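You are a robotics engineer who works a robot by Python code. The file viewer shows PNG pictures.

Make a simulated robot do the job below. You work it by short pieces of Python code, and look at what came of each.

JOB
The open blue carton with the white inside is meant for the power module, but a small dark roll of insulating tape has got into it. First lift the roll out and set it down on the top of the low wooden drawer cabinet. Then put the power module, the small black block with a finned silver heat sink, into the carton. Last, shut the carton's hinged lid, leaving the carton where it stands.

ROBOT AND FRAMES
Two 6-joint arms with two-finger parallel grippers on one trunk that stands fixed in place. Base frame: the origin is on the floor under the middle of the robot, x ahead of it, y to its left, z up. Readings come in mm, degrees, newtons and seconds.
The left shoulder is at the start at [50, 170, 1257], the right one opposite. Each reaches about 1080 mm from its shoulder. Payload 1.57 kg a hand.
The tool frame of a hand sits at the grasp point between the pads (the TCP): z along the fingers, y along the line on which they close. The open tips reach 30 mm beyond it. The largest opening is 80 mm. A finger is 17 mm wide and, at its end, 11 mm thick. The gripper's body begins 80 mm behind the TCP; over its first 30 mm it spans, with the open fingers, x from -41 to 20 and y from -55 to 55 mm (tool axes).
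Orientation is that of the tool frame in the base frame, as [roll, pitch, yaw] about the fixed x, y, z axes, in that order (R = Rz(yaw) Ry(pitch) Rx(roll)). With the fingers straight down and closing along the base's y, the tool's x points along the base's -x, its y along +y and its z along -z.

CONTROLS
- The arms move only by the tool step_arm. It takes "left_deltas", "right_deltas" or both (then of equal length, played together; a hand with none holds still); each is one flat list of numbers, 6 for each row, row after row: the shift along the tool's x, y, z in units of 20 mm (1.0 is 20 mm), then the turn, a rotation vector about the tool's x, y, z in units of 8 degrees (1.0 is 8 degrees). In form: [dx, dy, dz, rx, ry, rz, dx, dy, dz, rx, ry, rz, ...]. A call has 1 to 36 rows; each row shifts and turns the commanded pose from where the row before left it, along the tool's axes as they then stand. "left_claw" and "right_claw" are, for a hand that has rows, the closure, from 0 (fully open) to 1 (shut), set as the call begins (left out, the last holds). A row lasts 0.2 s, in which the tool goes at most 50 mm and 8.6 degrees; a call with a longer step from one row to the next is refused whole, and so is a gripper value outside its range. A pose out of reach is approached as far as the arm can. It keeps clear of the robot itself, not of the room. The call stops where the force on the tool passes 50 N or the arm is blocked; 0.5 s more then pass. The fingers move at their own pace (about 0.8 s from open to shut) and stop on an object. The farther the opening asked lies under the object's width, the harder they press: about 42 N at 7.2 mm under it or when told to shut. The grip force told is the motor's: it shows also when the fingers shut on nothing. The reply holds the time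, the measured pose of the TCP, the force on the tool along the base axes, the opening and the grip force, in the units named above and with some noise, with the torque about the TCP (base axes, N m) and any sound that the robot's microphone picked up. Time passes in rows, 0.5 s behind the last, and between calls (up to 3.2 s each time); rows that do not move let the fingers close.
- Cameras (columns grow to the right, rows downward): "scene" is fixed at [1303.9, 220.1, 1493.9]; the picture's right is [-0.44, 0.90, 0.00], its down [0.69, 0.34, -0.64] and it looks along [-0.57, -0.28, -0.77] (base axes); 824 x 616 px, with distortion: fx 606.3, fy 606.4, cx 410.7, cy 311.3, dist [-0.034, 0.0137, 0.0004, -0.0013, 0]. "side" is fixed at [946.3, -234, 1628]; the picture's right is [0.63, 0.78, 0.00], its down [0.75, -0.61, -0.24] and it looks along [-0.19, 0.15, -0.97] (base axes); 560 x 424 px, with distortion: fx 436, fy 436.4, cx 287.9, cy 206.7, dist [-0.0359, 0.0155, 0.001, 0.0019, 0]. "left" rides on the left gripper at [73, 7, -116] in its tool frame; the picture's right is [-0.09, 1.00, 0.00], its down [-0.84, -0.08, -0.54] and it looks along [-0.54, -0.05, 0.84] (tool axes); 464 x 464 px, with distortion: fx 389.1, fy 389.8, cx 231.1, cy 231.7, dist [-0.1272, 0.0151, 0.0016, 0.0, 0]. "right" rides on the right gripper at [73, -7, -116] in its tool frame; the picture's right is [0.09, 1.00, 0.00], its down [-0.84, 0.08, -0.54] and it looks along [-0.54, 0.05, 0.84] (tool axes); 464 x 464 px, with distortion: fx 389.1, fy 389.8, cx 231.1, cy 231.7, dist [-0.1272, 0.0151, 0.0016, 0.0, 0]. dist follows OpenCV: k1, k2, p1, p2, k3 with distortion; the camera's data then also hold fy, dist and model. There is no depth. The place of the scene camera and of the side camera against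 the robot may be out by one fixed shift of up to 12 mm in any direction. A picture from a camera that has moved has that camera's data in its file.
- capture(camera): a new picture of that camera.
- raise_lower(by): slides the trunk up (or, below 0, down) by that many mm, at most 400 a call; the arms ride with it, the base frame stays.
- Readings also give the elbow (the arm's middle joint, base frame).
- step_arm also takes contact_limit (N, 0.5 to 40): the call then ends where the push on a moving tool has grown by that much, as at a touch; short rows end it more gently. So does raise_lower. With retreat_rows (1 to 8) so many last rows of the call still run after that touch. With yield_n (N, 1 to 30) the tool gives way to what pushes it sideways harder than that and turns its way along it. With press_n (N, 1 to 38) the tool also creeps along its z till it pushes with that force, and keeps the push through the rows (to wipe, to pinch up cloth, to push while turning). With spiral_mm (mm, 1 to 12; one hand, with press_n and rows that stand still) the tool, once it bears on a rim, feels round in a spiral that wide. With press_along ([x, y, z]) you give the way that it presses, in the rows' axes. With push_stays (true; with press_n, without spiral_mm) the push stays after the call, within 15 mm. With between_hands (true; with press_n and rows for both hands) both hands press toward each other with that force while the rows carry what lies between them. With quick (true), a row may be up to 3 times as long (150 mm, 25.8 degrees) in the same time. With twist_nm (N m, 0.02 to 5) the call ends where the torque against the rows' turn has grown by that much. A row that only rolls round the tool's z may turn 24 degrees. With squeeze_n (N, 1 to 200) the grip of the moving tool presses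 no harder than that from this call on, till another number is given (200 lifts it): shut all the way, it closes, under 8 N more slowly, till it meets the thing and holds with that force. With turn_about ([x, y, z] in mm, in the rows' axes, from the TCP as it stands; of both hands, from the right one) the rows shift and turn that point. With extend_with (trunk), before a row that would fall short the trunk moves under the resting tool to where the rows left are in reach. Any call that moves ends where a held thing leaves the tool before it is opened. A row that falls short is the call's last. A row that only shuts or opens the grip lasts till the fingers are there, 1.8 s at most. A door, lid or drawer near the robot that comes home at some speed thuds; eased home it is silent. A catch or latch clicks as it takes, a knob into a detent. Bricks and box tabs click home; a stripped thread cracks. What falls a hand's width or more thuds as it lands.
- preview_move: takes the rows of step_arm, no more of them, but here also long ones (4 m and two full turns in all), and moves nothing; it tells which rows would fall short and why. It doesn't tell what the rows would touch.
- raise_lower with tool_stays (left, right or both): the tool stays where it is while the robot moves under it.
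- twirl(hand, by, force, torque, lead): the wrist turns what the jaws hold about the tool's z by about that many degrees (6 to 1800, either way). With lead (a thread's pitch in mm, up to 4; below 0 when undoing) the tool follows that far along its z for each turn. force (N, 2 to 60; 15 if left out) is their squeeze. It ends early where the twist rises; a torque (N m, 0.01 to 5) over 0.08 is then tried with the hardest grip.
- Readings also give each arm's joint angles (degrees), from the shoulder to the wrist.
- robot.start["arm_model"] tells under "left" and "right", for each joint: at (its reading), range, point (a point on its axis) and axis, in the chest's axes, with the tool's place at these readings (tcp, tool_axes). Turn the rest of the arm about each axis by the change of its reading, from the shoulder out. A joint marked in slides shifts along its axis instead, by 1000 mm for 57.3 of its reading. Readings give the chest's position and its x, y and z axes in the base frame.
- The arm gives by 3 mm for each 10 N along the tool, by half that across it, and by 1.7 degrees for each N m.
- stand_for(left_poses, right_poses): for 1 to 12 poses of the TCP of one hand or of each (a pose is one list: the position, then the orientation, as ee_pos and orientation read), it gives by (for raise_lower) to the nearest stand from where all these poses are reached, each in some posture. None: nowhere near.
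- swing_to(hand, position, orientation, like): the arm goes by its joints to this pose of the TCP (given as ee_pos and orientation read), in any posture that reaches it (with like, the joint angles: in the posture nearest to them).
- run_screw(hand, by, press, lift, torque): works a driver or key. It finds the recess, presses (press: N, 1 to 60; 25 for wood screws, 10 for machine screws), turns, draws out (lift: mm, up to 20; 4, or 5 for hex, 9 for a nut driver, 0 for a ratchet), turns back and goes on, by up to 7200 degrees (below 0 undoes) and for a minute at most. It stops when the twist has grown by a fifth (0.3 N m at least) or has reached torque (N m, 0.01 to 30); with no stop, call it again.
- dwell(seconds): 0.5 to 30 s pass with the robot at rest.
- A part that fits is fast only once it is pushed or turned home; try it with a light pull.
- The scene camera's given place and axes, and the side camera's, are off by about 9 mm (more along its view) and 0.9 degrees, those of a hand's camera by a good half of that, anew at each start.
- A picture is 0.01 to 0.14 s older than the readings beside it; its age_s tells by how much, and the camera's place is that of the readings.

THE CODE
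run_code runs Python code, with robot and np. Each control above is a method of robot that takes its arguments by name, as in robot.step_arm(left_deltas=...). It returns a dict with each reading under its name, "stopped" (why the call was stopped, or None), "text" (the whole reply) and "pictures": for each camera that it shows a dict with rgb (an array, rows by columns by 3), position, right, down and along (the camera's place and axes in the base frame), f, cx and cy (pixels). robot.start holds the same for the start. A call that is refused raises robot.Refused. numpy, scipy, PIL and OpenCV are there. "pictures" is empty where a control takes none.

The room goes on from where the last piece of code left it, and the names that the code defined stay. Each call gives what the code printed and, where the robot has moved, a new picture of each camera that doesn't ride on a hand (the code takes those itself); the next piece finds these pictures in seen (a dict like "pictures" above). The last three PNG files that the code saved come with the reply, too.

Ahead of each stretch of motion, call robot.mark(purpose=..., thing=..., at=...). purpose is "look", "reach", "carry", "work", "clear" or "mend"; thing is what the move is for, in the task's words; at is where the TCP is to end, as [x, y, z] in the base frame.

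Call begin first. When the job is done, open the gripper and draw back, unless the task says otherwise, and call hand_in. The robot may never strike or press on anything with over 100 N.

Request:
begin()

```text
The code runs in /workdir/runs/start0.
time: 0.0
left_ee_pos: [793.9, 170.6, 1034.5]
left_orientation: [-180.0, -0.2, 180.0]
left_contact_force: [-0.1, 0.4, -1.0]
left_torque: [-0.01, 0.02, 0.0]
left_width: 79.9
left_gripper_force: 0.1
left_joint angles: [0.0, 0.0, 8.9, 10.7, 0.0, -90.0, 0.0]
left_elbow: [692.7, 171.7, 1256.1]
right_ee_pos: [594.0, -245.7, 1035.5]
right_orientation: [-180.0, -0.1, -180.0]
right_contact_force: [0.2, 0.2, -0.1]
right_torque: [0.03, 0.0, 0.0]
right_width: 79.8
right_gripper_force: 0.1
right_joint angles: [7.9, 0.0, 4.5, 4.0, -0.1, -89.9, -7.9]
right_elbow: [496.7, -232.4, 1255.3]
trunk travel left (down, up): [-762.0, 208.0]
chest position: [1.1, -0.1, 1256.9]
chest axes: [[1.0, -0.0002, -0.0015], [0.0002, 1.0, 0.0001], [0.0015, -0.0001, 1.0]]
at 0 s; pictures: scene, side
```

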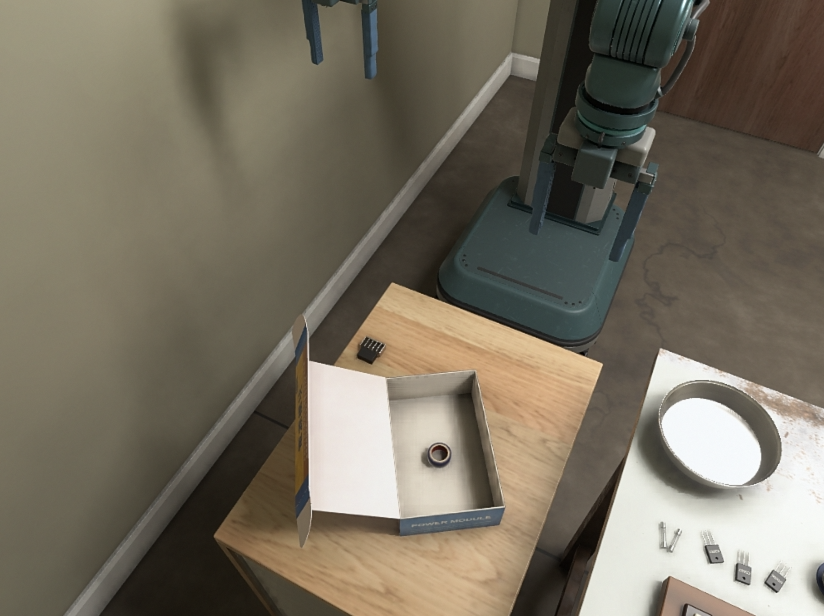

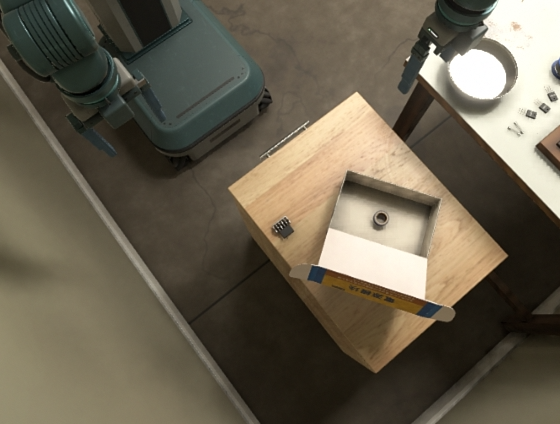

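```python
import cv2, json
from PIL import Image
s=robot.start
print(s.keys())
for k,p in s['pictures'].items():
    print(k,{a:b for a,b in p.items() if a!='rgb'})
print(json.dumps(s['arm_model'],default=str)[:3000])
def crop(p,box,sc,name):
    im=Image.fromarray(p['rgb']).crop(box); im=im.resize((im.width*sc,im.height*sc),Image.BICUBIC); im.save(name)
S0=s['pictures']
crop(S0['scene'],(270,290,530,560),4,'a.png')
crop(S0['side'],(255,150,475,340),5,'b.png')
L=robot.capture(camera='left');R=robot.capture(camera='right')
L0=L['pictures']['left'];R0=R['pictures']['right']
Image.fromarray(np.hstack([L0['rgb'],R0['rgb']])).save('c.png')
```

```text
dict_keys(['stopped', 'text', 'time', 'left_ee_pos', 'left_orientation', 'left_contact_force', 'left_torque', 'left_width', 'left_gripper_force', 'left_joint angles', 'left_elbow', 'right_ee_pos', 'right_orientation', 'right_contact_force', 'right_torque', 'right_width', 'right_gripper_force', 'right_joint angles', 'right_elbow', 'trunk travel left (down, up)', 'chest position', 'chest axes', 'pictures', 'arm_model'])
scene {'position': array([1303.9,  220.1, 1493.9]), 'right': array([-0.4441,  0.896 ,  0.    ]), 'down': array([ 0.6888,  0.3414, -0.6395]), 'along': array([-0.573 , -0.284 , -0.7688]), 'f': 606.3, 'cx': 410.7, 'cy': 311.3, 'fy': 606.4, 'dist': array([-0.034 ,  0.0137,  0.0004, -0.0013,  0.    ]), 'model': 'radial', 'age_s': 0.051}
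right {'position': array([ 520.3, -252.9, 1151.3]), 'right': array([-0.0907,  0.9959, -0.001 ]), 'down': array([0.8375, 0.0767, 0.541 ]), 'along': array([ 0.5389,  0.0482, -0.841 ]), 'f': 389.1, 'cx': 231.1, 'cy': 231.7, 'fy': 389.8, 'dist': array([-0.1272,  0.0151,  0.0016,  0.    ,  0.    ]), 'model': 'radial', 'age_s': 0.031}
left {'position': array([ 720.3,  178.1, 1151. ]), 'right': array([9.270e-02, 9.957e-01, 9.000e-04]), 'down': array([ 0.8373, -0.0784,  0.5411]), 'along': array([ 0.5388, -0.0494, -0.841 ]), 'f': 389.1, 'cx': 231.1, 'cy': 231.7, 'fy': 389.8, 'dist': array([-0.1272,  0.0151,  0.0016,  0.    ,  0.    ]), 'model': 'radial', 'age_s': 0.024}
side {'position': array([ 946.3, -234. , 1628. ]), 'right': array([0.6292, 0.7772, 0.    ]), 'down': array([ 0.7544, -0.6108, -0.2402]), 'along': array([-0.1867,  0.1512, -0.9707]), 'f': 436.0, 'cx': 287.9, 'cy': 206.7, 'fy': 436.4, 'dist': array([-0.0359,  0.0155,  0.001 ,  0.0019,  0.    ]), 'model': 'radial', 'age_s': 0.041}
{"left": {"at": [0.0, 0.0, 8.9, 10.69, 0.0, -89.98, 0.0], "range": [[-107.0, 107.0], [0.0, 0.0], [0.0, 14.0], [0.0, 14.0], [-164.0, 164.0], [-115.0, 115.0], [-172.0, 172.0]], "point": [[48.3, 170.1, -109.2], [48.1, 170.1, 0.8], [483.4, 170.1, 1.4], [690.1, 170.1, 1.7], [690.1, 170.1, 1.7], [790.1, 170.1, 1.9], [790.2, 170.1, -63.1]], "axis": [[-0.0015, 0.0001, 1.0], [0.0, 0.0, 0.0], [1.0, 0.0, 0.0015], [1.0, 0.0, 0.0015], [-1.0, 0.0, -0.0015], [0.0, -1.0, 0.0001], [-0.0019, 0.0001, 1.0]], "slides": [false, false, true, true, false, false, false], "tcp": [790.5, 170.1, -218.1], "tool_axes": [[-1.0, 0.0, -0.0019], [0.0, 1.0, -0.0001], [0.0019, -0.0001, -1.0]]}, "right": {"at": [7.88, 0.01, 4.49, 3.97, -0.06, -89.94, -7.86], "range": [[-107.0, 107.0], [0.0, 0.0], [0.0, 14.0], [0.0, 14.0], [-164.0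, 164.0], [-115.0, 115.0], [-172.0, 172.0]], "point": [[48.3, -169.9, -109.2], [48.1, -169.9, 0.8], [403.2, -219.0, 1.3], [491.7, -231.2, 1.5], [491.7, -231.2, 1.5], [590.7, -244.9, 1.6], [590.9, -245.0, -63.4]], "axis": [[0.0015, -0.0001, -1.0], [0.0, 0.0, 0.0], [0.9906, -0.137, 0.0015], [0.9906, -0.137, 0.0015], [0.9906, -0.137, 0.0015], [-0.137, -0.9906, 0.001], [0.0023, -0.0013, -1.0]], "slides": [false, false, true, true, false, false, false], "tcp": [591.2, -245.2, -218.4], "tool_axes": [[-1.0, 0.0003, -0.0023], [0.0003, 1.0, -0.0013], [0.0023, -0.0013, -1.0]]}}
at 0 s; pictures: a.png, b.png, c.png
```

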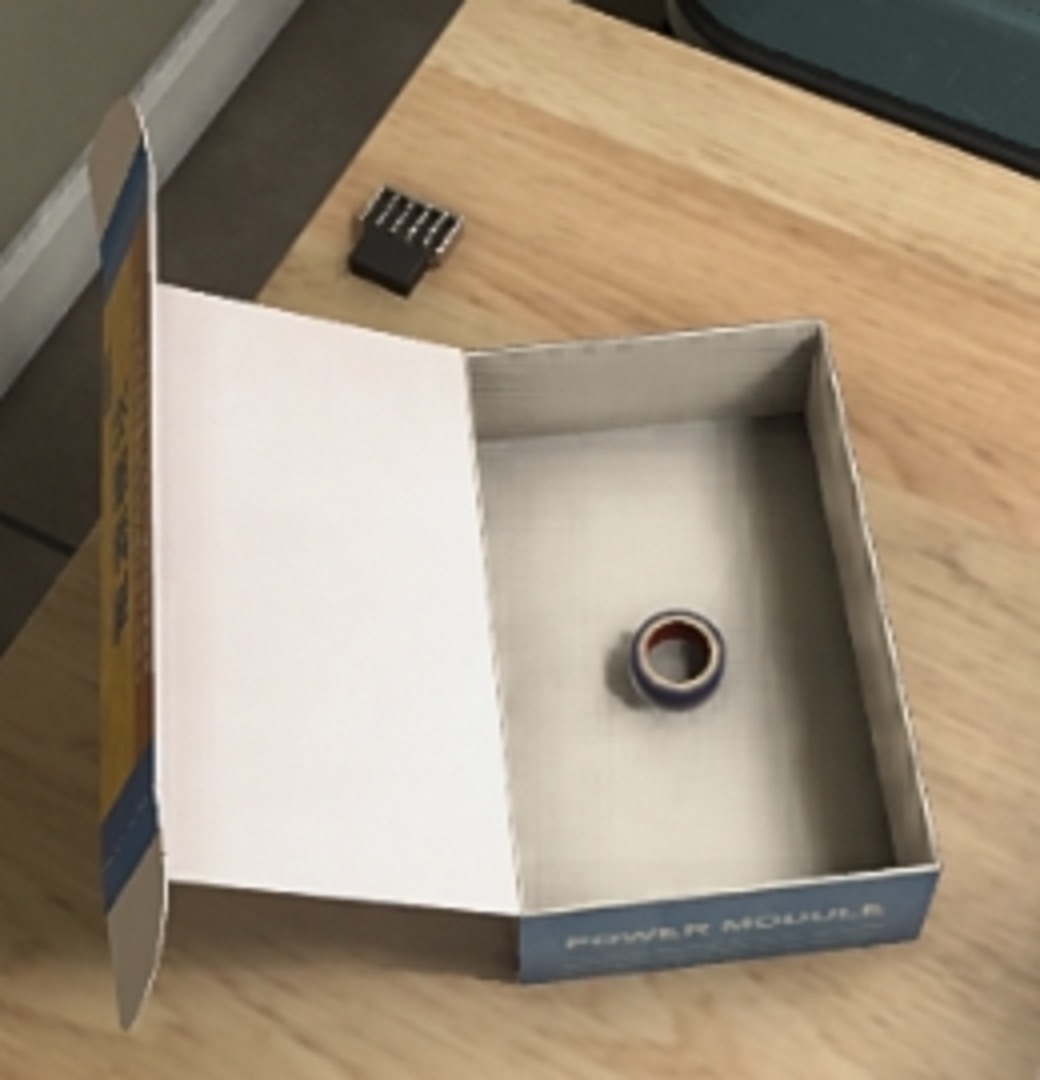

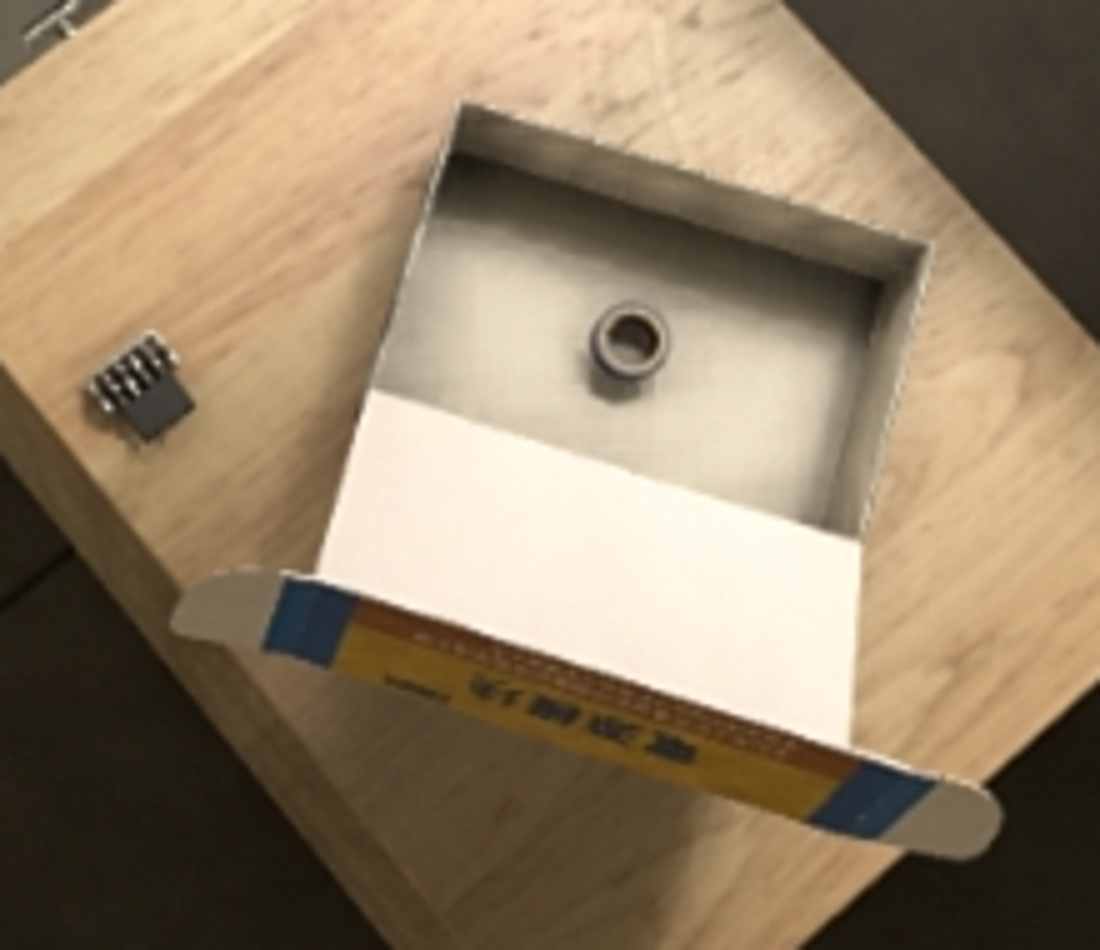

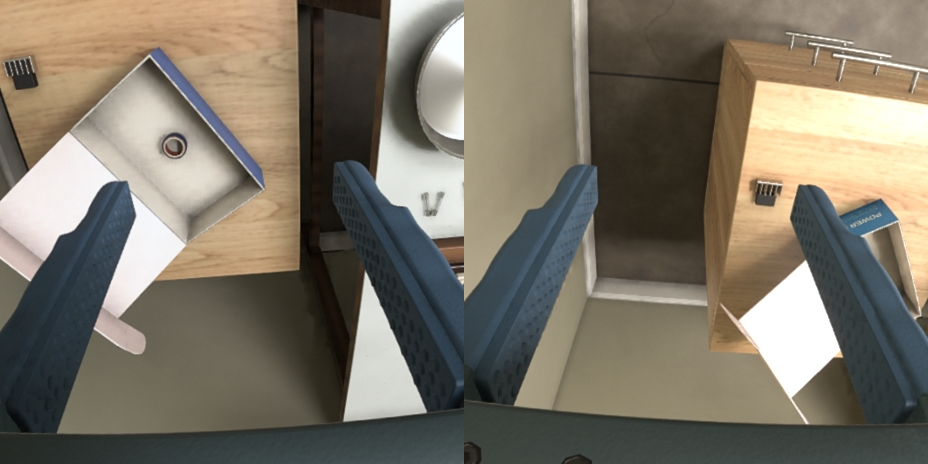

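```python
crop(L0,(0,20,310,370),3,'a.png')
crop(R0,(220,20,464,440),3,'b.png')
crop(S0['scene'],(200,260,824,616),2,'c.png')
```

```text
at 0 s; pictures: a.png, b.png, c.png
```

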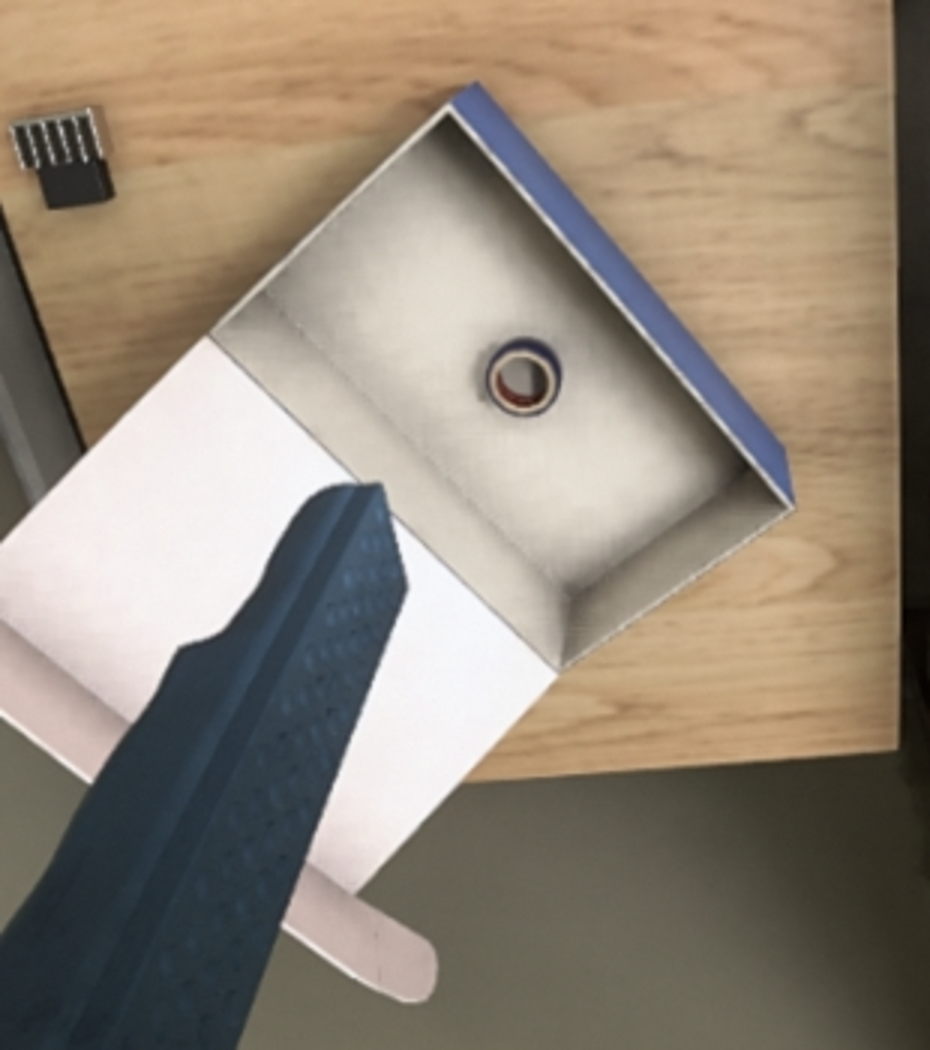

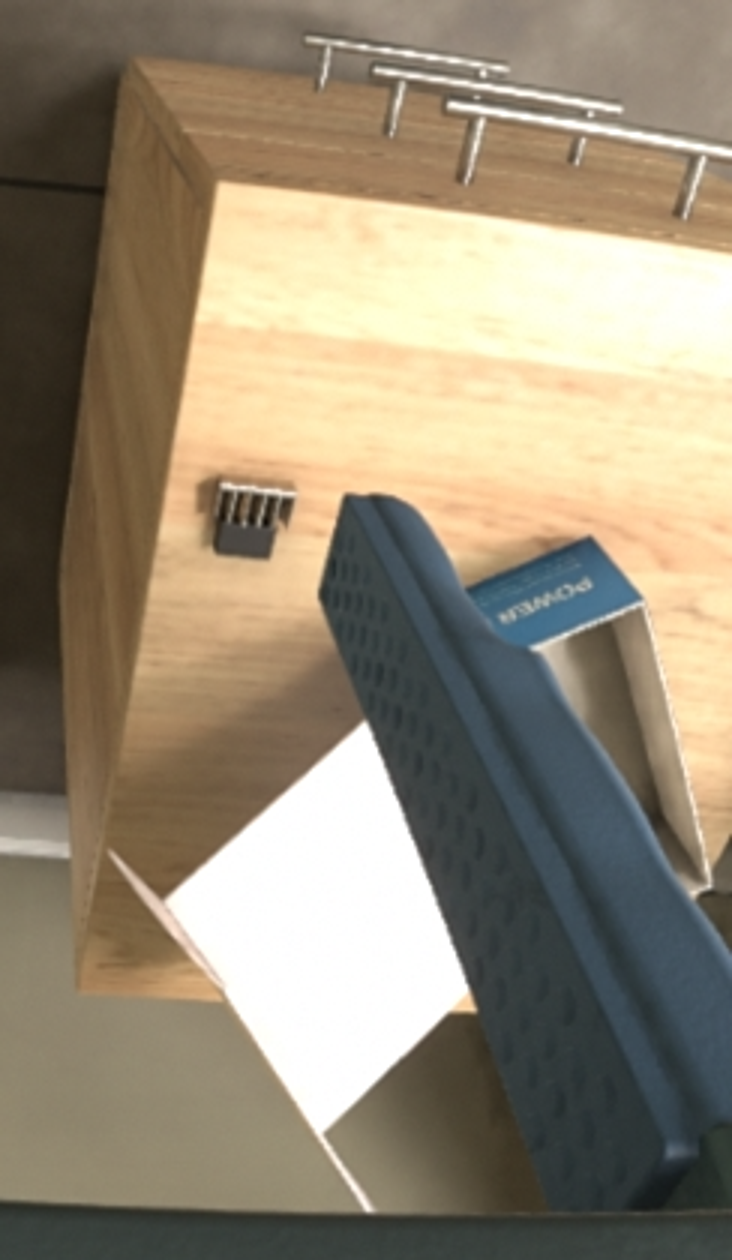

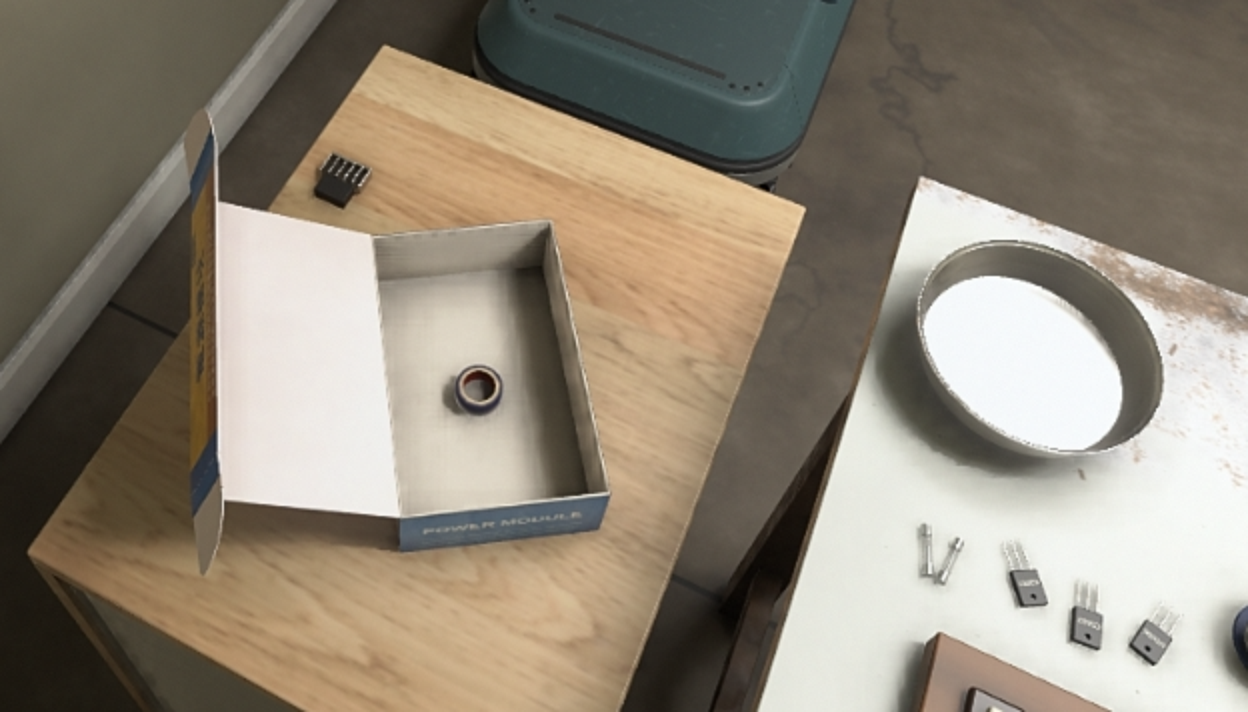

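```python
from scipy.optimize import least_squares
from scipy.spatial.transform import Rotation as Ro
def cam(p,d=None):
    R=np.array([p['right'],p['down'],p['along']],float); U,_,V=np.linalg.svd(R); R=U@V
    t=np.array(p['position'],float)
    if d is not None:
        t=t+R.T@d[:3]; R=Ro.from_rotvec(np.radians(d[3:])).as_matrix()@R
    K=np.array([[p['f'],0,p['cx']],[0,p['fy'],p['cy']],[0,0,1]])
    return R,t,K,np.array(p['dist'],float)
def proj(p,X,d=None):
    R,t,K,D=cam(p,d); X=np.atleast_2d(X).astype(float)
    Y=(X-t)@R.T
    return cv2.projectPoints(Y,np.zeros(3),np.zeros(3),K,D)[0].reshape(-1,2)
def ray(p,uv,d=None):
    R,t,K,D=cam(p,d)
    n=cv2.undistortPoints(np.array([[uv]],float),K,D).ravel()
    v=R.T@np.array([n[0],n[1],1]); return t,v/np.linalg.norm(v)
def onz(p,uv,z,d=None):
    t,v=ray(p,uv,d); return t+v*(z-t[2])/v[2]
def tri(rs):
    A=sum(np.eye(3)-np.outer(v,v) for t,v in rs); b=sum((np.eye(3)-np.outer(v,v))@t for t,v in rs)
    return np.linalg.solve(A,b)
def un(o,sc): return lambda x,y:(o[0]+(x+.5)/sc-.5,o[1]+(y+.5)/sc-.5)
sc4=un((270,290),4); sd5=un((255,150),5); l3=un((0,20),3); r3=un((220,20),3); sc2=un((200,260),2)
P={'sc':S0['scene'],'sd':S0['side'],'l':L0,'r':R0}
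obs={'A':{'sc':sc4(822,321),'sd':sd5(461,101),'l':l3(449,106),'r':r3(645,603)},
'B':{'sc':sc4(940,866),'sd':sd5(934,243),'l':l3(796,509),'r':r3(711,888)},
'C':{'sc':sc4(465,351),'sd':sd5(373,390),'l':l3(209,335)},
'D':{'sc':sc4(521,916),'sd':sd5(862,541),'l':l3(560,672)},
'F':{'l':l3(357,895),'r':r3(323,1133)},
'A0':{'l':l3(476,81),'r':r3(592,536)},
'K1':{'sc':sc2(385,45),'sd':(228.5,188),'r':r3(217,182)},
'K2':{'sc':sc2(805,208),'sd':(357,92)},
'K3':{'sc':sc2(28,551),'sd':(376,372),'r':r3(78,992)},
'K4':{'sd':(508,256),'l':l3(897,748)},
'roll':{'sc':sc4(678,652),'sd':sd5(632,338),'l':l3(522,382)},
'T1':{'sc':sc2(921,177),'sd':(405,60)},
}
for k,o in obs.items():
    X=tri([ray(P[c],uv) for c,uv in o.items()])
    print(k,X.round(1),{c:(proj(P[c],X)[0]-uv).round(1).tolist() for c,uv in o.items()})
def BA(obs,P,grp,pri):
    ks=list(obs); gs=list(pri)
    x0=np.r_[np.zeros(6*len(gs)),np.concatenate([tri([ray(P[c],uv) for c,uv in obs[k].items()]) for k in ks])]
    def up(x):
        return {g:x[6*i:6*i+6] for i,g in enumerate(gs)},{k:x[6*len(gs)+3*i:6*len(gs)+3*i+3] for i,k in enumerate(ks)}
    def res(x):
        d,X=up(x); r=[]
        for k in ks:
            for c,uv in obs[k].items(): r+=list((proj(P[c],X[k],d[grp[c]])[0]-uv)/0.6)
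        for g in gs: r+=list(d[g]/pri[g])
        for grpk in (['K1','K2','K3','K4','A0'],['A','B','C','D']):
            z=np.array([X[k][2] for k in grpk if k in X]); r+=list((z-z.mean())/0.7)
        return np.array(r)
    so=least_squares(res,x0,loss='soft_l1'); return up(so.x)+(so,)
pri={'sc':np.array([5,5,7,.5,.5,.5]),'sd':np.array([5,5,7,.5,.5,.5]),'l':np.array([3,3,4,.3,.3,.3]),'r':np.array([3,3,4,.3,.3,.3])}
grp={k:k for k in P}
o2={k:v for k,v in obs.items() if k!='T1'}
dC,X,so=BA(o2,P,grp,pri)
print(so.cost)
for g in dC: print(g,dC[g].round(2))
for k in X: print(k,X[k].round(1),{c:(proj(P[c],X[k],dC[c])[0]-uv).round(1).tolist() for c,uv in obs[k].items()})
for a,b in ['AB','CD','AC','BD','DF']: print(a,b,np.linalg.norm(X[a]-X[b]).round(1),np.degrees(np.arctan2(*(X[b]-X[a])[[1,0]])).round(1))
```

```text
A [774.5  72.5 683.6] {'sc': [-0.1, 5.9], 'sd': [-1.9, -2.5], 'l': [-6.5, 1.5], 'r': [3.3, 0.8]}
B [960.7 194.7 680.6] {'sc': [0.4, 5.5], 'sd': [-1.8, -1.8], 'l': [-5.5, 1.9], 'r': [3.3, 0.1]}
C [852.1 -44.8 689.6] {'sc': [1.4, 5.7], 'sd': [-1.3, -3.2], 'l': [-6.3, 2.9]}
D [1038.3   76.6  683.2] {'sc': [2.8, 4.7], 'sd': [-1.6, -2.0], 'l': [-4.3, 2.4]}
F [1117.2  -25.8  742.6] {'l': [0.0, -0.1], 'r': [-0.0, 0.1]}
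A0 [776.2  76.  603.4] {'l': [-0.6, 2.1], 'r': [1.0, -1.4]}
K1 [ 618.9 -162.1  629.7] {'sc': [-1.5, 3.2], 'sd': [-3.4, -2.7], 'r': [1.9, 3.7]}
K2 [629.5 247.4 636.6] {'sc': [-3.2, 1.7], 'sd': [0.4, -2.5]}
K3 [1156.8 -165.9  617. ] {'sc': [2.1, 3.6], 'sd': [-3.4, -1.0], 'r': [-0.3, 2.7]}
K4 [1173.3  261.6  589. ] {'sd': [-0.2, 0.0], 'l': [0.2, 0.1]}
roll [905.5  74.5 638.2] {'sc': [1.9, 4.3], 'sd': [-1.2, -2.5], 'l': [-4.7, 2.5]}
T1 [683.5 310.5 784.9] {'sc': [-4.2, 2.3], 'sd': [0.7, -3.2]}
10.335680038820973
sc [ 1.6   5.67  5.96  0.87 -0.02  0.37]
sd [ 1.05 -0.19 -6.04 -0.1   0.14 -0.01]
l [-1.98  0.77  1.65  0.26 -0.02 -0.44]
r [ 1.01 -0.65 -4.01  0.08 -0.09  0.14]
A [777.8  77.5 673.8] {'sc': [0.2, 0.1], 'sd': [0.3, -0.3], 'l': [-0.3, 0.1], 'r': [-0.1, -0.0]}
B [965.9 200.3 674. ] {'sc': [-0.1, 0.2], 'sd': [0.3, 0.0], 'l': [-0.4, 0.0], 'r': [0.5, -0.4]}
C [855.6 -43.3 674. ] {'sc': [-0.2, 0.5], 'sd': [-0.1, -0.3], 'l': [-0.1, -0.1]}
D [1044.7   79.7  673.7] {'sc': [0.1, -0.4], 'sd': [-0.0, 0.4], 'l': [0.3, 0.2]}
F [1111.5  -24.9  749.9] {'l': [0.1, -0.6], 'r': [-0.2, 0.8]}
A0 [777.   77.7 604. ] {'l': [0.3, -0.0], 'r': [-0.4, -0.2]}
K1 [ 617.5 -158.8  603.7] {'sc': [-0.2, -0.1], 'sd': [-0.2, 0.1], 'r': [0.3, 0.1]}
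K2 [620.2 259.8 603.9] {'sc': [0.0, 0.1], 'sd': [-0.1, 0.0]}
K3 [1166.  -160.9  603.9] {'sc': [0.1, 0.0], 'sd': [-0.0, 0.1], 'r': [-0.1, -0.0]}
K4 [1168.7  256.7  603.7] {'sd': [-0.4, -0.4], 'l': [0.0, 0.8]}
roll [910.6  77.9 624. ] {'sc': [0.0, -0.1], 'sd': [0.2, 0.4], 'l': [0.0, -0.1]}
A B 224.6 33.1
C D 225.5 33.0
A C 143.7 -57.2
B D 144.1 -56.8
D F 145.7 -57.4
at 0 s; pictures: none, as the robot has not moved
```

```python
def T(o): 
    Y=tri([ray(P[c],uv,dC[grp[c]]) for c,uv in o.items()]); 
    return Y,{c:(proj(P[c],Y,dC[grp[c]])[0]-uv).round(1).tolist() for c,uv in o.items()}
u=np.array([np.cos(np.radians(33.05)),np.sin(np.radians(33.05)),0]); n=np.array([-u[1],u[0],0]); ez=np.array([0,0,1.])
H=(X['C']+X['D'])/2
def loc(Y): return np.array([(Y-H)@u,(Y-H)@n,Y[2]-H[2]]).round(1)
for k,o in {'flap free near':{'sc':sc4(146,143),'sd':sd5(285,574)},'flap fold near':{'sc':sc4(100,255),'sd':sd5(262,649)},
 'flap free far':{'sc':sc4(160,825),'sd':sd5(937,781)},'flap fold far':{'sc':sc4(106,915),'sd':sd5(880,841)},
 'ear near':{'sc':sc4(125,98),'sd':sd5(172,615),'r':r3(110,850)},'ear far':{'sc':sc4(128,1030),'sd':sd5(1002,822),'l':l3(435,985)}}.items():
    Y,e=T(o); print(k,Y.round(1),loc(Y),e)
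print(H,loc(X['F']))
ims=[]
for c,cen in (('sc',(371,350)),('sd',(283,227)),('l',(21,72)),('r',(304,193))):
    im=Image.fromarray(P[c]['rgb']).crop((cen[0]-21,cen[1]-21,cen[0]+21,cen[1]+21)).resize((504,504),Image.BICUBIC); ims.append(np.array(im))
Image.fromarray(np.vstack([np.hstack(ims[:2]),np.hstack(ims[2:])])).save('a.png')
ims=[]
for c in P:
    if c=='r': continue
    cen=proj(P[c],X['roll'],dC[c])[0].round().astype(int); print(c,cen)
    im=Image.fromarray(P[c]['rgb']).crop((cen[0]-21,cen[1]-21,cen[0]+21,cen[1]+21)).resize((504,504),Image.BICUBIC); ims.append(np.array(im))
Image.fromarray(np.hstack(ims)).save('b.png')
```

```text
flap free near [ 902.1 -141.6  806.2] [-127.4 -107.8  132.4] {'sc': [0.0, -0.0], 'sd': [-0.0, 0.0]}
flap fold near [ 916.5 -161.6  743.2] [-126.2 -132.4   69.4] {'sc': [0.4, -0.2], 'sd': [0.0, 0.3]}
flap free far [1112.3   -2.5  808.4] [ 124.6 -105.8  134.6] {'sc': [-0.9, 0.4], 'sd': [-0.1, -0.6]}
flap fold far [1126.9  -20.4  750.8] [ 127.2 -128.8   76.9] {'sc': [-0.2, 0.1], 'sd': [-0.0, -0.2]}
ear near [ 875.8 -181.8  771.2] [-171.3 -127.1   97.3] {'sc': [-4.8, 3.5], 'sd': [-2.5, -3.7], 'r': [2.3, 1.7]}
ear far [1152.1   11.8  773.7] [ 165.9 -115.5   99.8] {'sc': [2.8, -4.1], 'sd': [0.5, 3.3], 'l': [2.1, -0.6]}
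[950.12055583  18.18237918 673.84390243] [ 111.8 -124.2   76.1]
sc [439 452]
sd [381 218]
l [174 147]
at 0 s; pictures: a.png, b.png
```

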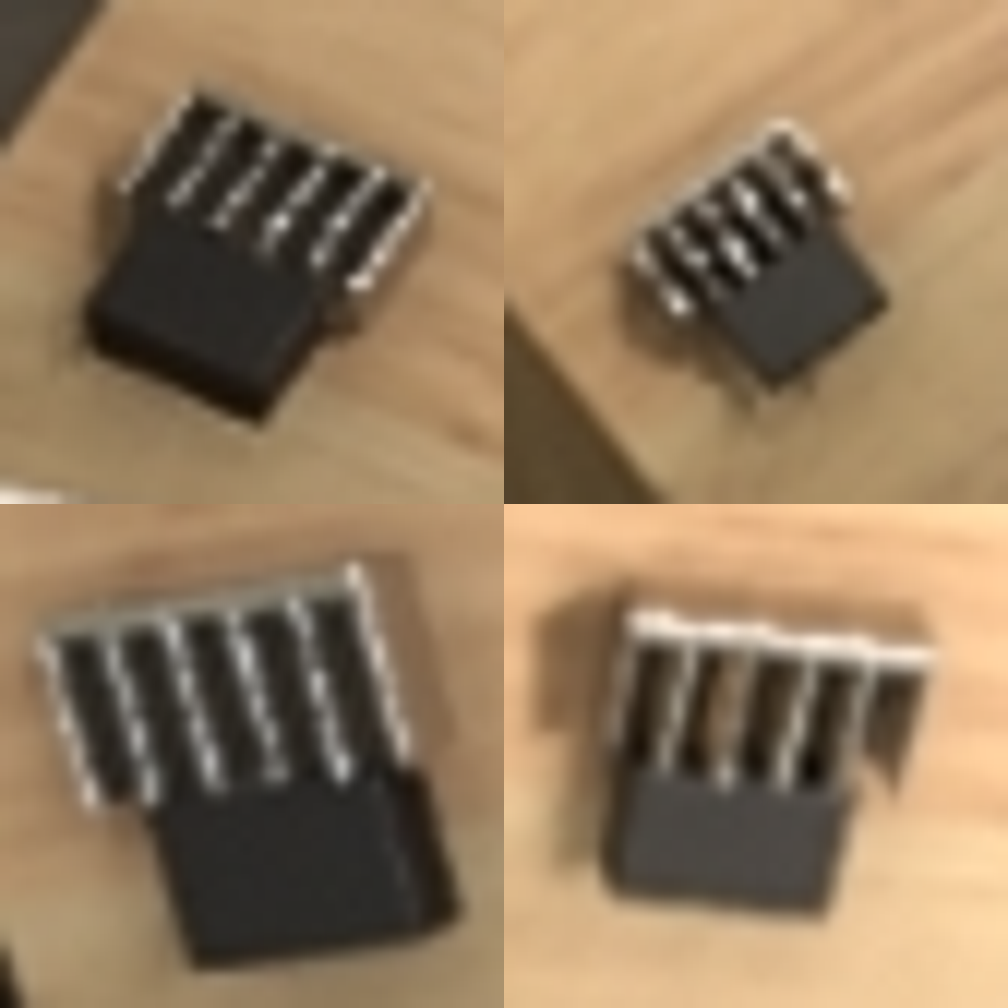

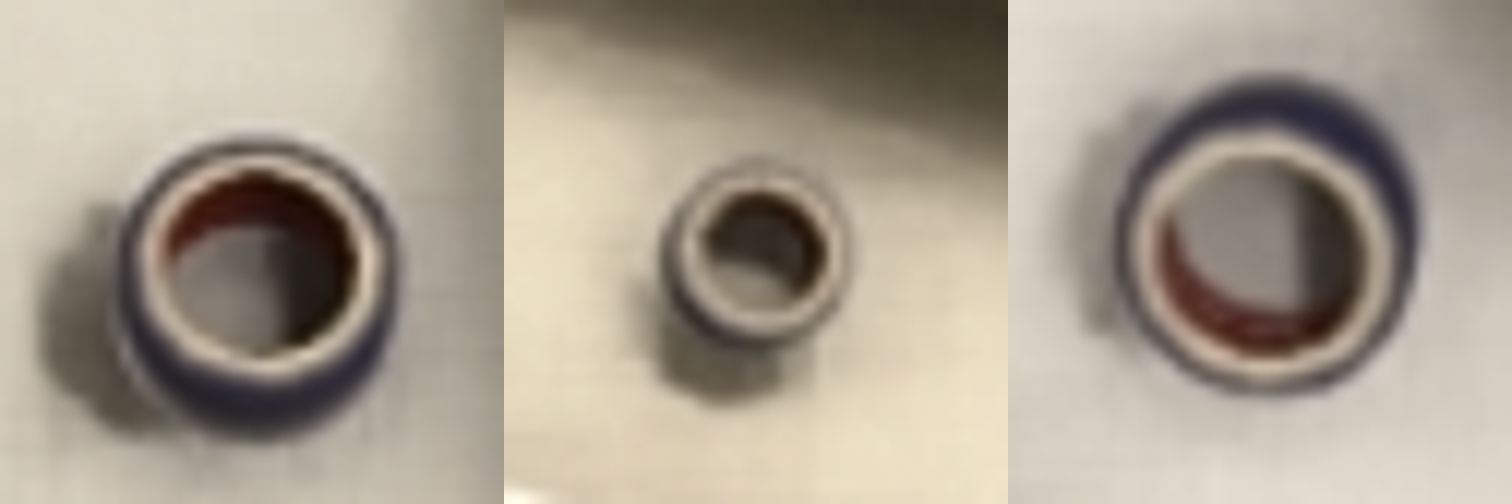

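```python
m_sc=un((350,329),12); m_sd=lambda x,y:un((262,206),12)(x-504,y); m_l=lambda x,y:un((0,51),12)(x,y-504); m_r=lambda x,y:un((283,172),12)(x-504,y-504)
for k,o in {'sink nr':{'sc':m_sc(190,88),'sd':m_sd(632,246),'l':m_l(40,632),'r':m_r(630,612)},
 'sink nl':{'sc':m_sc(428,180),'sd':m_sd(785,116),'l':m_l(355,568),'r':m_r(937,650)},
 'sink fr':{'sc':m_sc(123,190),'sd':m_sd(680,312),'l':m_l(92,808)},
 'sink fl':{'sc':m_sc(362,290),'sd':m_sd(846,192),'l':m_l(408,762)},
 'blk fr':{'sc':m_sc(85,310),'sd':m_sd(772,392),'l':m_l(192,970),'r':m_r(622,902)},
 'blk fl':{'sc':m_sc(268,385),'sd':m_sd(890,300),'l':m_l(425,938),'r':m_r(828,918)}}.items():
    Y,e=T(o); print(k,Y.round(1),e)
def Rm(o): return Ro.from_euler('xyz',o,degrees=True).as_matrix()
def eul(R): return Ro.from_matrix(R).as_euler('xyz',degrees=True)
r=robot.preview_move(left_deltas=[0,0,1,0,0,0]*5+[0,0,15,0,0,0]); print(r['text'] if isinstance(r,dict) else r)
print(robot.stand_for(left_poses=[[910,78,640,180,0,180]]))
print(robot.stand_for(right_poses=[[910,78,640,180,0,180]]))
```

```text
sink nr [ 762.4 -135.1  616.3] {'sc': [0.4, 0.3], 'sd': [-0.1, -0.1], 'l': [-0.5, -0.1], 'r': [-0.3, 0.2]}
sink nl [762.  -95.1 618.1] {'sc': [0.4, 0.1], 'sd': [0.2, 0.2], 'l': [-0.7, 0.1], 'r': [-0.0, -0.2]}
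sink fr [ 781.2 -136.   615.3] {'sc': [0.4, -0.4], 'sd': [0.6, 0.8], 'l': [-0.5, -1.0]}
sink fl [782.6 -95.4 617.2] {'sc': [0.3, -0.3], 'sd': [0.4, 0.5], 'l': [-0.4, -0.7]}
blk fr [ 803.1 -130.1  615.8] {'sc': [0.2, -0.3], 'sd': [0.6, -0.4], 'l': [-0.1, 0.6], 'r': [-1.0, -0.5]}
blk fl [ 803.2 -100.9  615.3] {'sc': [-0.4, 0.0], 'sd': [0.4, -0.3], 'l': [-0.3, 0.0], 'r': [-0.2, -0.3]}
left hand would fall short: row 1, 2, 3, 4, 5, 6 (row 1: the arm can't take that pose from this posture; short by 20.0 mm and 0.0 degrees; the last pose is in reach with the trunk moved by -400.0 mm; with extend_with the robot looks for a place from which the rows are in reach)
{'stopped': None, 'text': 'by: None', 'by': None, 'pictures': {}}
{'stopped': None, 'text': 'by: None', 'by': None, 'pictures': {}}
at 0 s; pictures: scene, side
```

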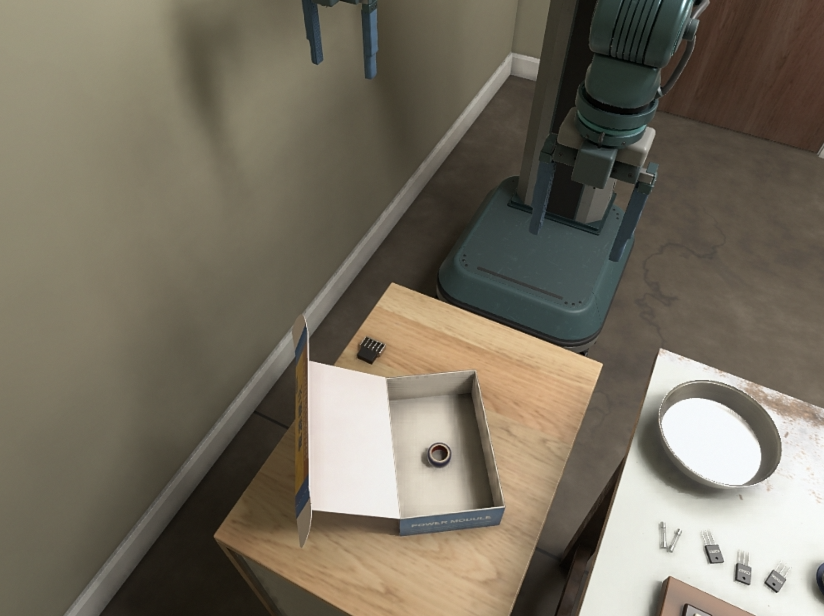

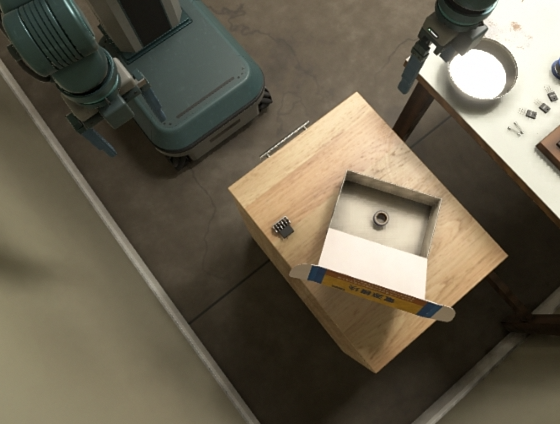

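```python
st={k:v for k,v in robot.start.items()}
def pose(h): return np.array(st[h+'_ee_pos'],float),Rm(st[h+'_orientation'])
def row(p0,R0,p1,R1):
    return list(R0.T@(p1-p0)/20)+list(np.degrees(Ro.from_matrix(R0.T@R1).as_rotvec())/8)
def Rdown(yaw): return Rm([180,0,180+yaw])
for z in (634.5,640,684.5,1034.5):
    print(z,robot.stand_for(left_poses=[[910,78,z,180,0,180]])['by'],robot.stand_for(left_poses=[[800,78,z,180,0,180]])['by'])
p,R=pose('left')
for tgt,yaw in (([910,78,p[2]],0),([910,78,p[2]],-57),([910,78,640],-57),([783,-115,p[2]],0),([930,78,p[2]],0),([940,78,p[2]],0)):
    print(tgt,yaw,robot.preview_move(left_deltas=row(p,R,np.array(tgt),Rdown(yaw)))['text'])
p,R=pose('right')
for tgt,yaw in (([783,-115,p[2]],0),([880,58,p[2]],0),([910,78,p[2]],-57),([460,-245,p[2]],0)):
    print(tgt,yaw,robot.preview_move(right_deltas=row(p,R,np.array(tgt),Rdown(yaw)))['text'])
# walls
print('wall',onz(P['sc'],(300,358),0,dC['sc']),onz(P['sc'],(90,614),0,dC['sc']),onz(P['r'],(131,280),0,dC['r']),onz(P['r'],(240,284),0,dC['r']),onz(P['sd'],(440,398),0,dC['sd']))
print('table',T({'sc':sc2(921,177),'sd':(405,60)}))
```

```text
634.5 None None
640 None None
684.5 None None
1034.5 None None
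[910, 78, np.float64(1034.5)] 0 every row is in reach
[910, 78, np.float64(1034.5)] -57 every row is in reach
[910, 78, 640] -57 left hand would fall short: row 1 (row 1: the arm can't take that pose from this posture; short by 421.0 mm and 57.0 degrees; no clear posture reaches the last pose from here; with extend_with the robot looks for a place from which the rows are in reach)
[783, -115, np.float64(1034.5)] 0 every row is in reach
[930, 78, np.float64(1034.5)] 0 left hand would fall short: row 1 (row 1: joint 2, 3 at its end (1 is at the shoulder); short by 11.0 mm and 0.0 degrees; no clear posture reaches the last pose from here; with extend_with the robot looks for a place from which the rows are in reach)
[940, 78, np.float64(1034.5)] 0 left hand would fall short: row 1 (row 1: joint 2, 3 at its end (1 is at the shoulder); short by 22.0 mm and 0.0 degrees; no clear posture reaches the last pose from here; with extend_with the robot looks for a place from which the rows are in reach)
[783, -115, np.float64(1035.5)] 0 every row is in reach
[880, 58, np.float64(1035.5)] 0 every row is in reach
[910, 78, np.float64(1035.5)] -57 right hand would fall short: row 1 (row 1: joint 2, 3 at its end (1 is at the shoulder); short by 24.0 mm and 3.0 degrees; no clear posture reaches the last pose from here; with extend_with the robot looks for a place from which the rows are in reach)
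[460, -245, np.float64(1035.5)] 0 every row is in reach
wall [ 5.36798426e+02 -5.22665123e+02  2.27373675e-13] [1341.91896655 -561.833785      0.        ] [1517.24873102 -549.57502151    0.        ] [1495.53894091 -126.80127625    0.        ] [ 1.49984822e+03 -1.08945238e+00  0.00000000e+00]
table (array([678.04536565, 322.10965714, 762.48882312]), {'sc': [-0.4, 0.2], 'sd': [0.1, -0.3]})
at 0 s; pictures: scene, side
```

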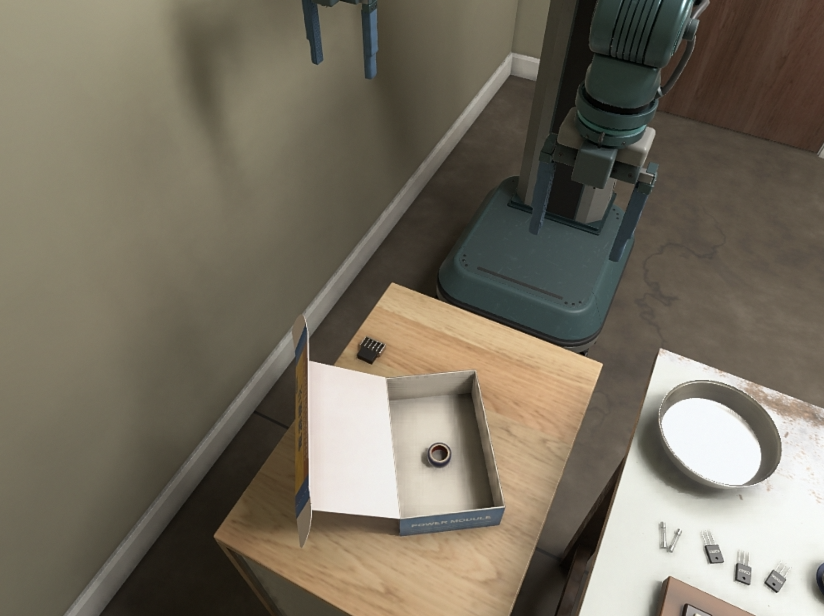

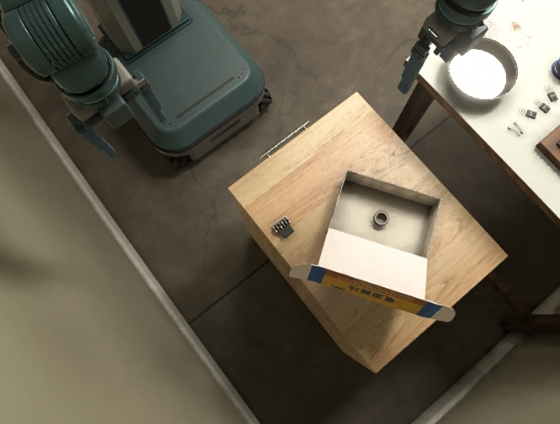

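```python
def upd(r):
    for k,v in r.items():
        if k!='pictures': st[k]=v
    print('stopped:',r['stopped'],'| t',r.get('time'))
    for h in ('left','right'):
        print(h,st[h+'_ee_pos'],st[h+'_orientation'],'F',st[h+'_contact_force'],'w',st[h+'_width'],'g',st[h+'_gripper_force'])
    ex=[l for l in r['text'].split('\n') if not l.startswith(('left_','right_','time','chest axes','trunk'))]
    print(ex); return r
def ease(N): 
    t=np.arange(1,N+1)/N; return .5*t+.5*(3*t**2-2*t**3)
def line(h,p1,R1,N):
    p0,R0=pose(h); p1=np.array(p1,float); rv=Ro.from_matrix(R0.T@R1).as_rotvec()
    ps=[(p0,R0)]+[(p0+(p1-p0)*s,R0@Ro.from_rotvec(rv*s).as_matrix()) for s in ease(N)]
    return [float(x) for a,b in zip(ps[:-1],ps[1:]) for x in row(*a,*b)]
def cap(c): return robot.capture(camera=c)['pictures'][c]
robot.mark(purpose='reach',thing='roll of insulating tape',at=[910.6,78,640])
upd(robot.step_arm(left_deltas=line('left',[910.6,78,st['left_ee_pos'][2]],Rdown(0),5),left_claw=0.22))
P['l1']=cap('left')
upd(robot.raise_lower(by=-300))
P['l2']=cap('left'); P['r2']=cap('right')
Image.fromarray(P['l1']['rgb']).resize((928,928),Image.BICUBIC).save('a.png')
Image.fromarray(P['l2']['rgb']).resize((928,928),Image.BICUBIC).save('b.png')
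Image.fromarray(P['r2']['rgb']).resize((928,928),Image.BICUBIC).save('c.png')
```

```text
stopped: None | t 1.5
left [910.3, 76.5, 1034.1] [179.9, -0.3, 180.0] F [-0.1, -0.7, -0.7] w 62.4 g 0.0
right [593.6, -245.4, 1035.3] [-180.0, -0.2, -180.0] F [0.2, 0.5, -0.8] w 79.8 g 0.0
["left joints allow a turn about the tool's z of: [170.0, -160.0]", 'chest position: [1.3, -0.3, 1256.9]']
stopped: None | t 5.5
left [908.8, 76.3, 735.3] [-180.0, -0.2, 180.0] F [-0.3, -0.1, -0.7] w 62.4 g 0.0
right [594.1, -244.9, 735.6] [179.9, -0.2, -180.0] F [-0.3, -0.5, -0.5] w 79.8 g 0.2
['chest position: [1.9, -0.3, 956.4]']
at 5 s; pictures: scene, side, a.png, b.png, c.png
```

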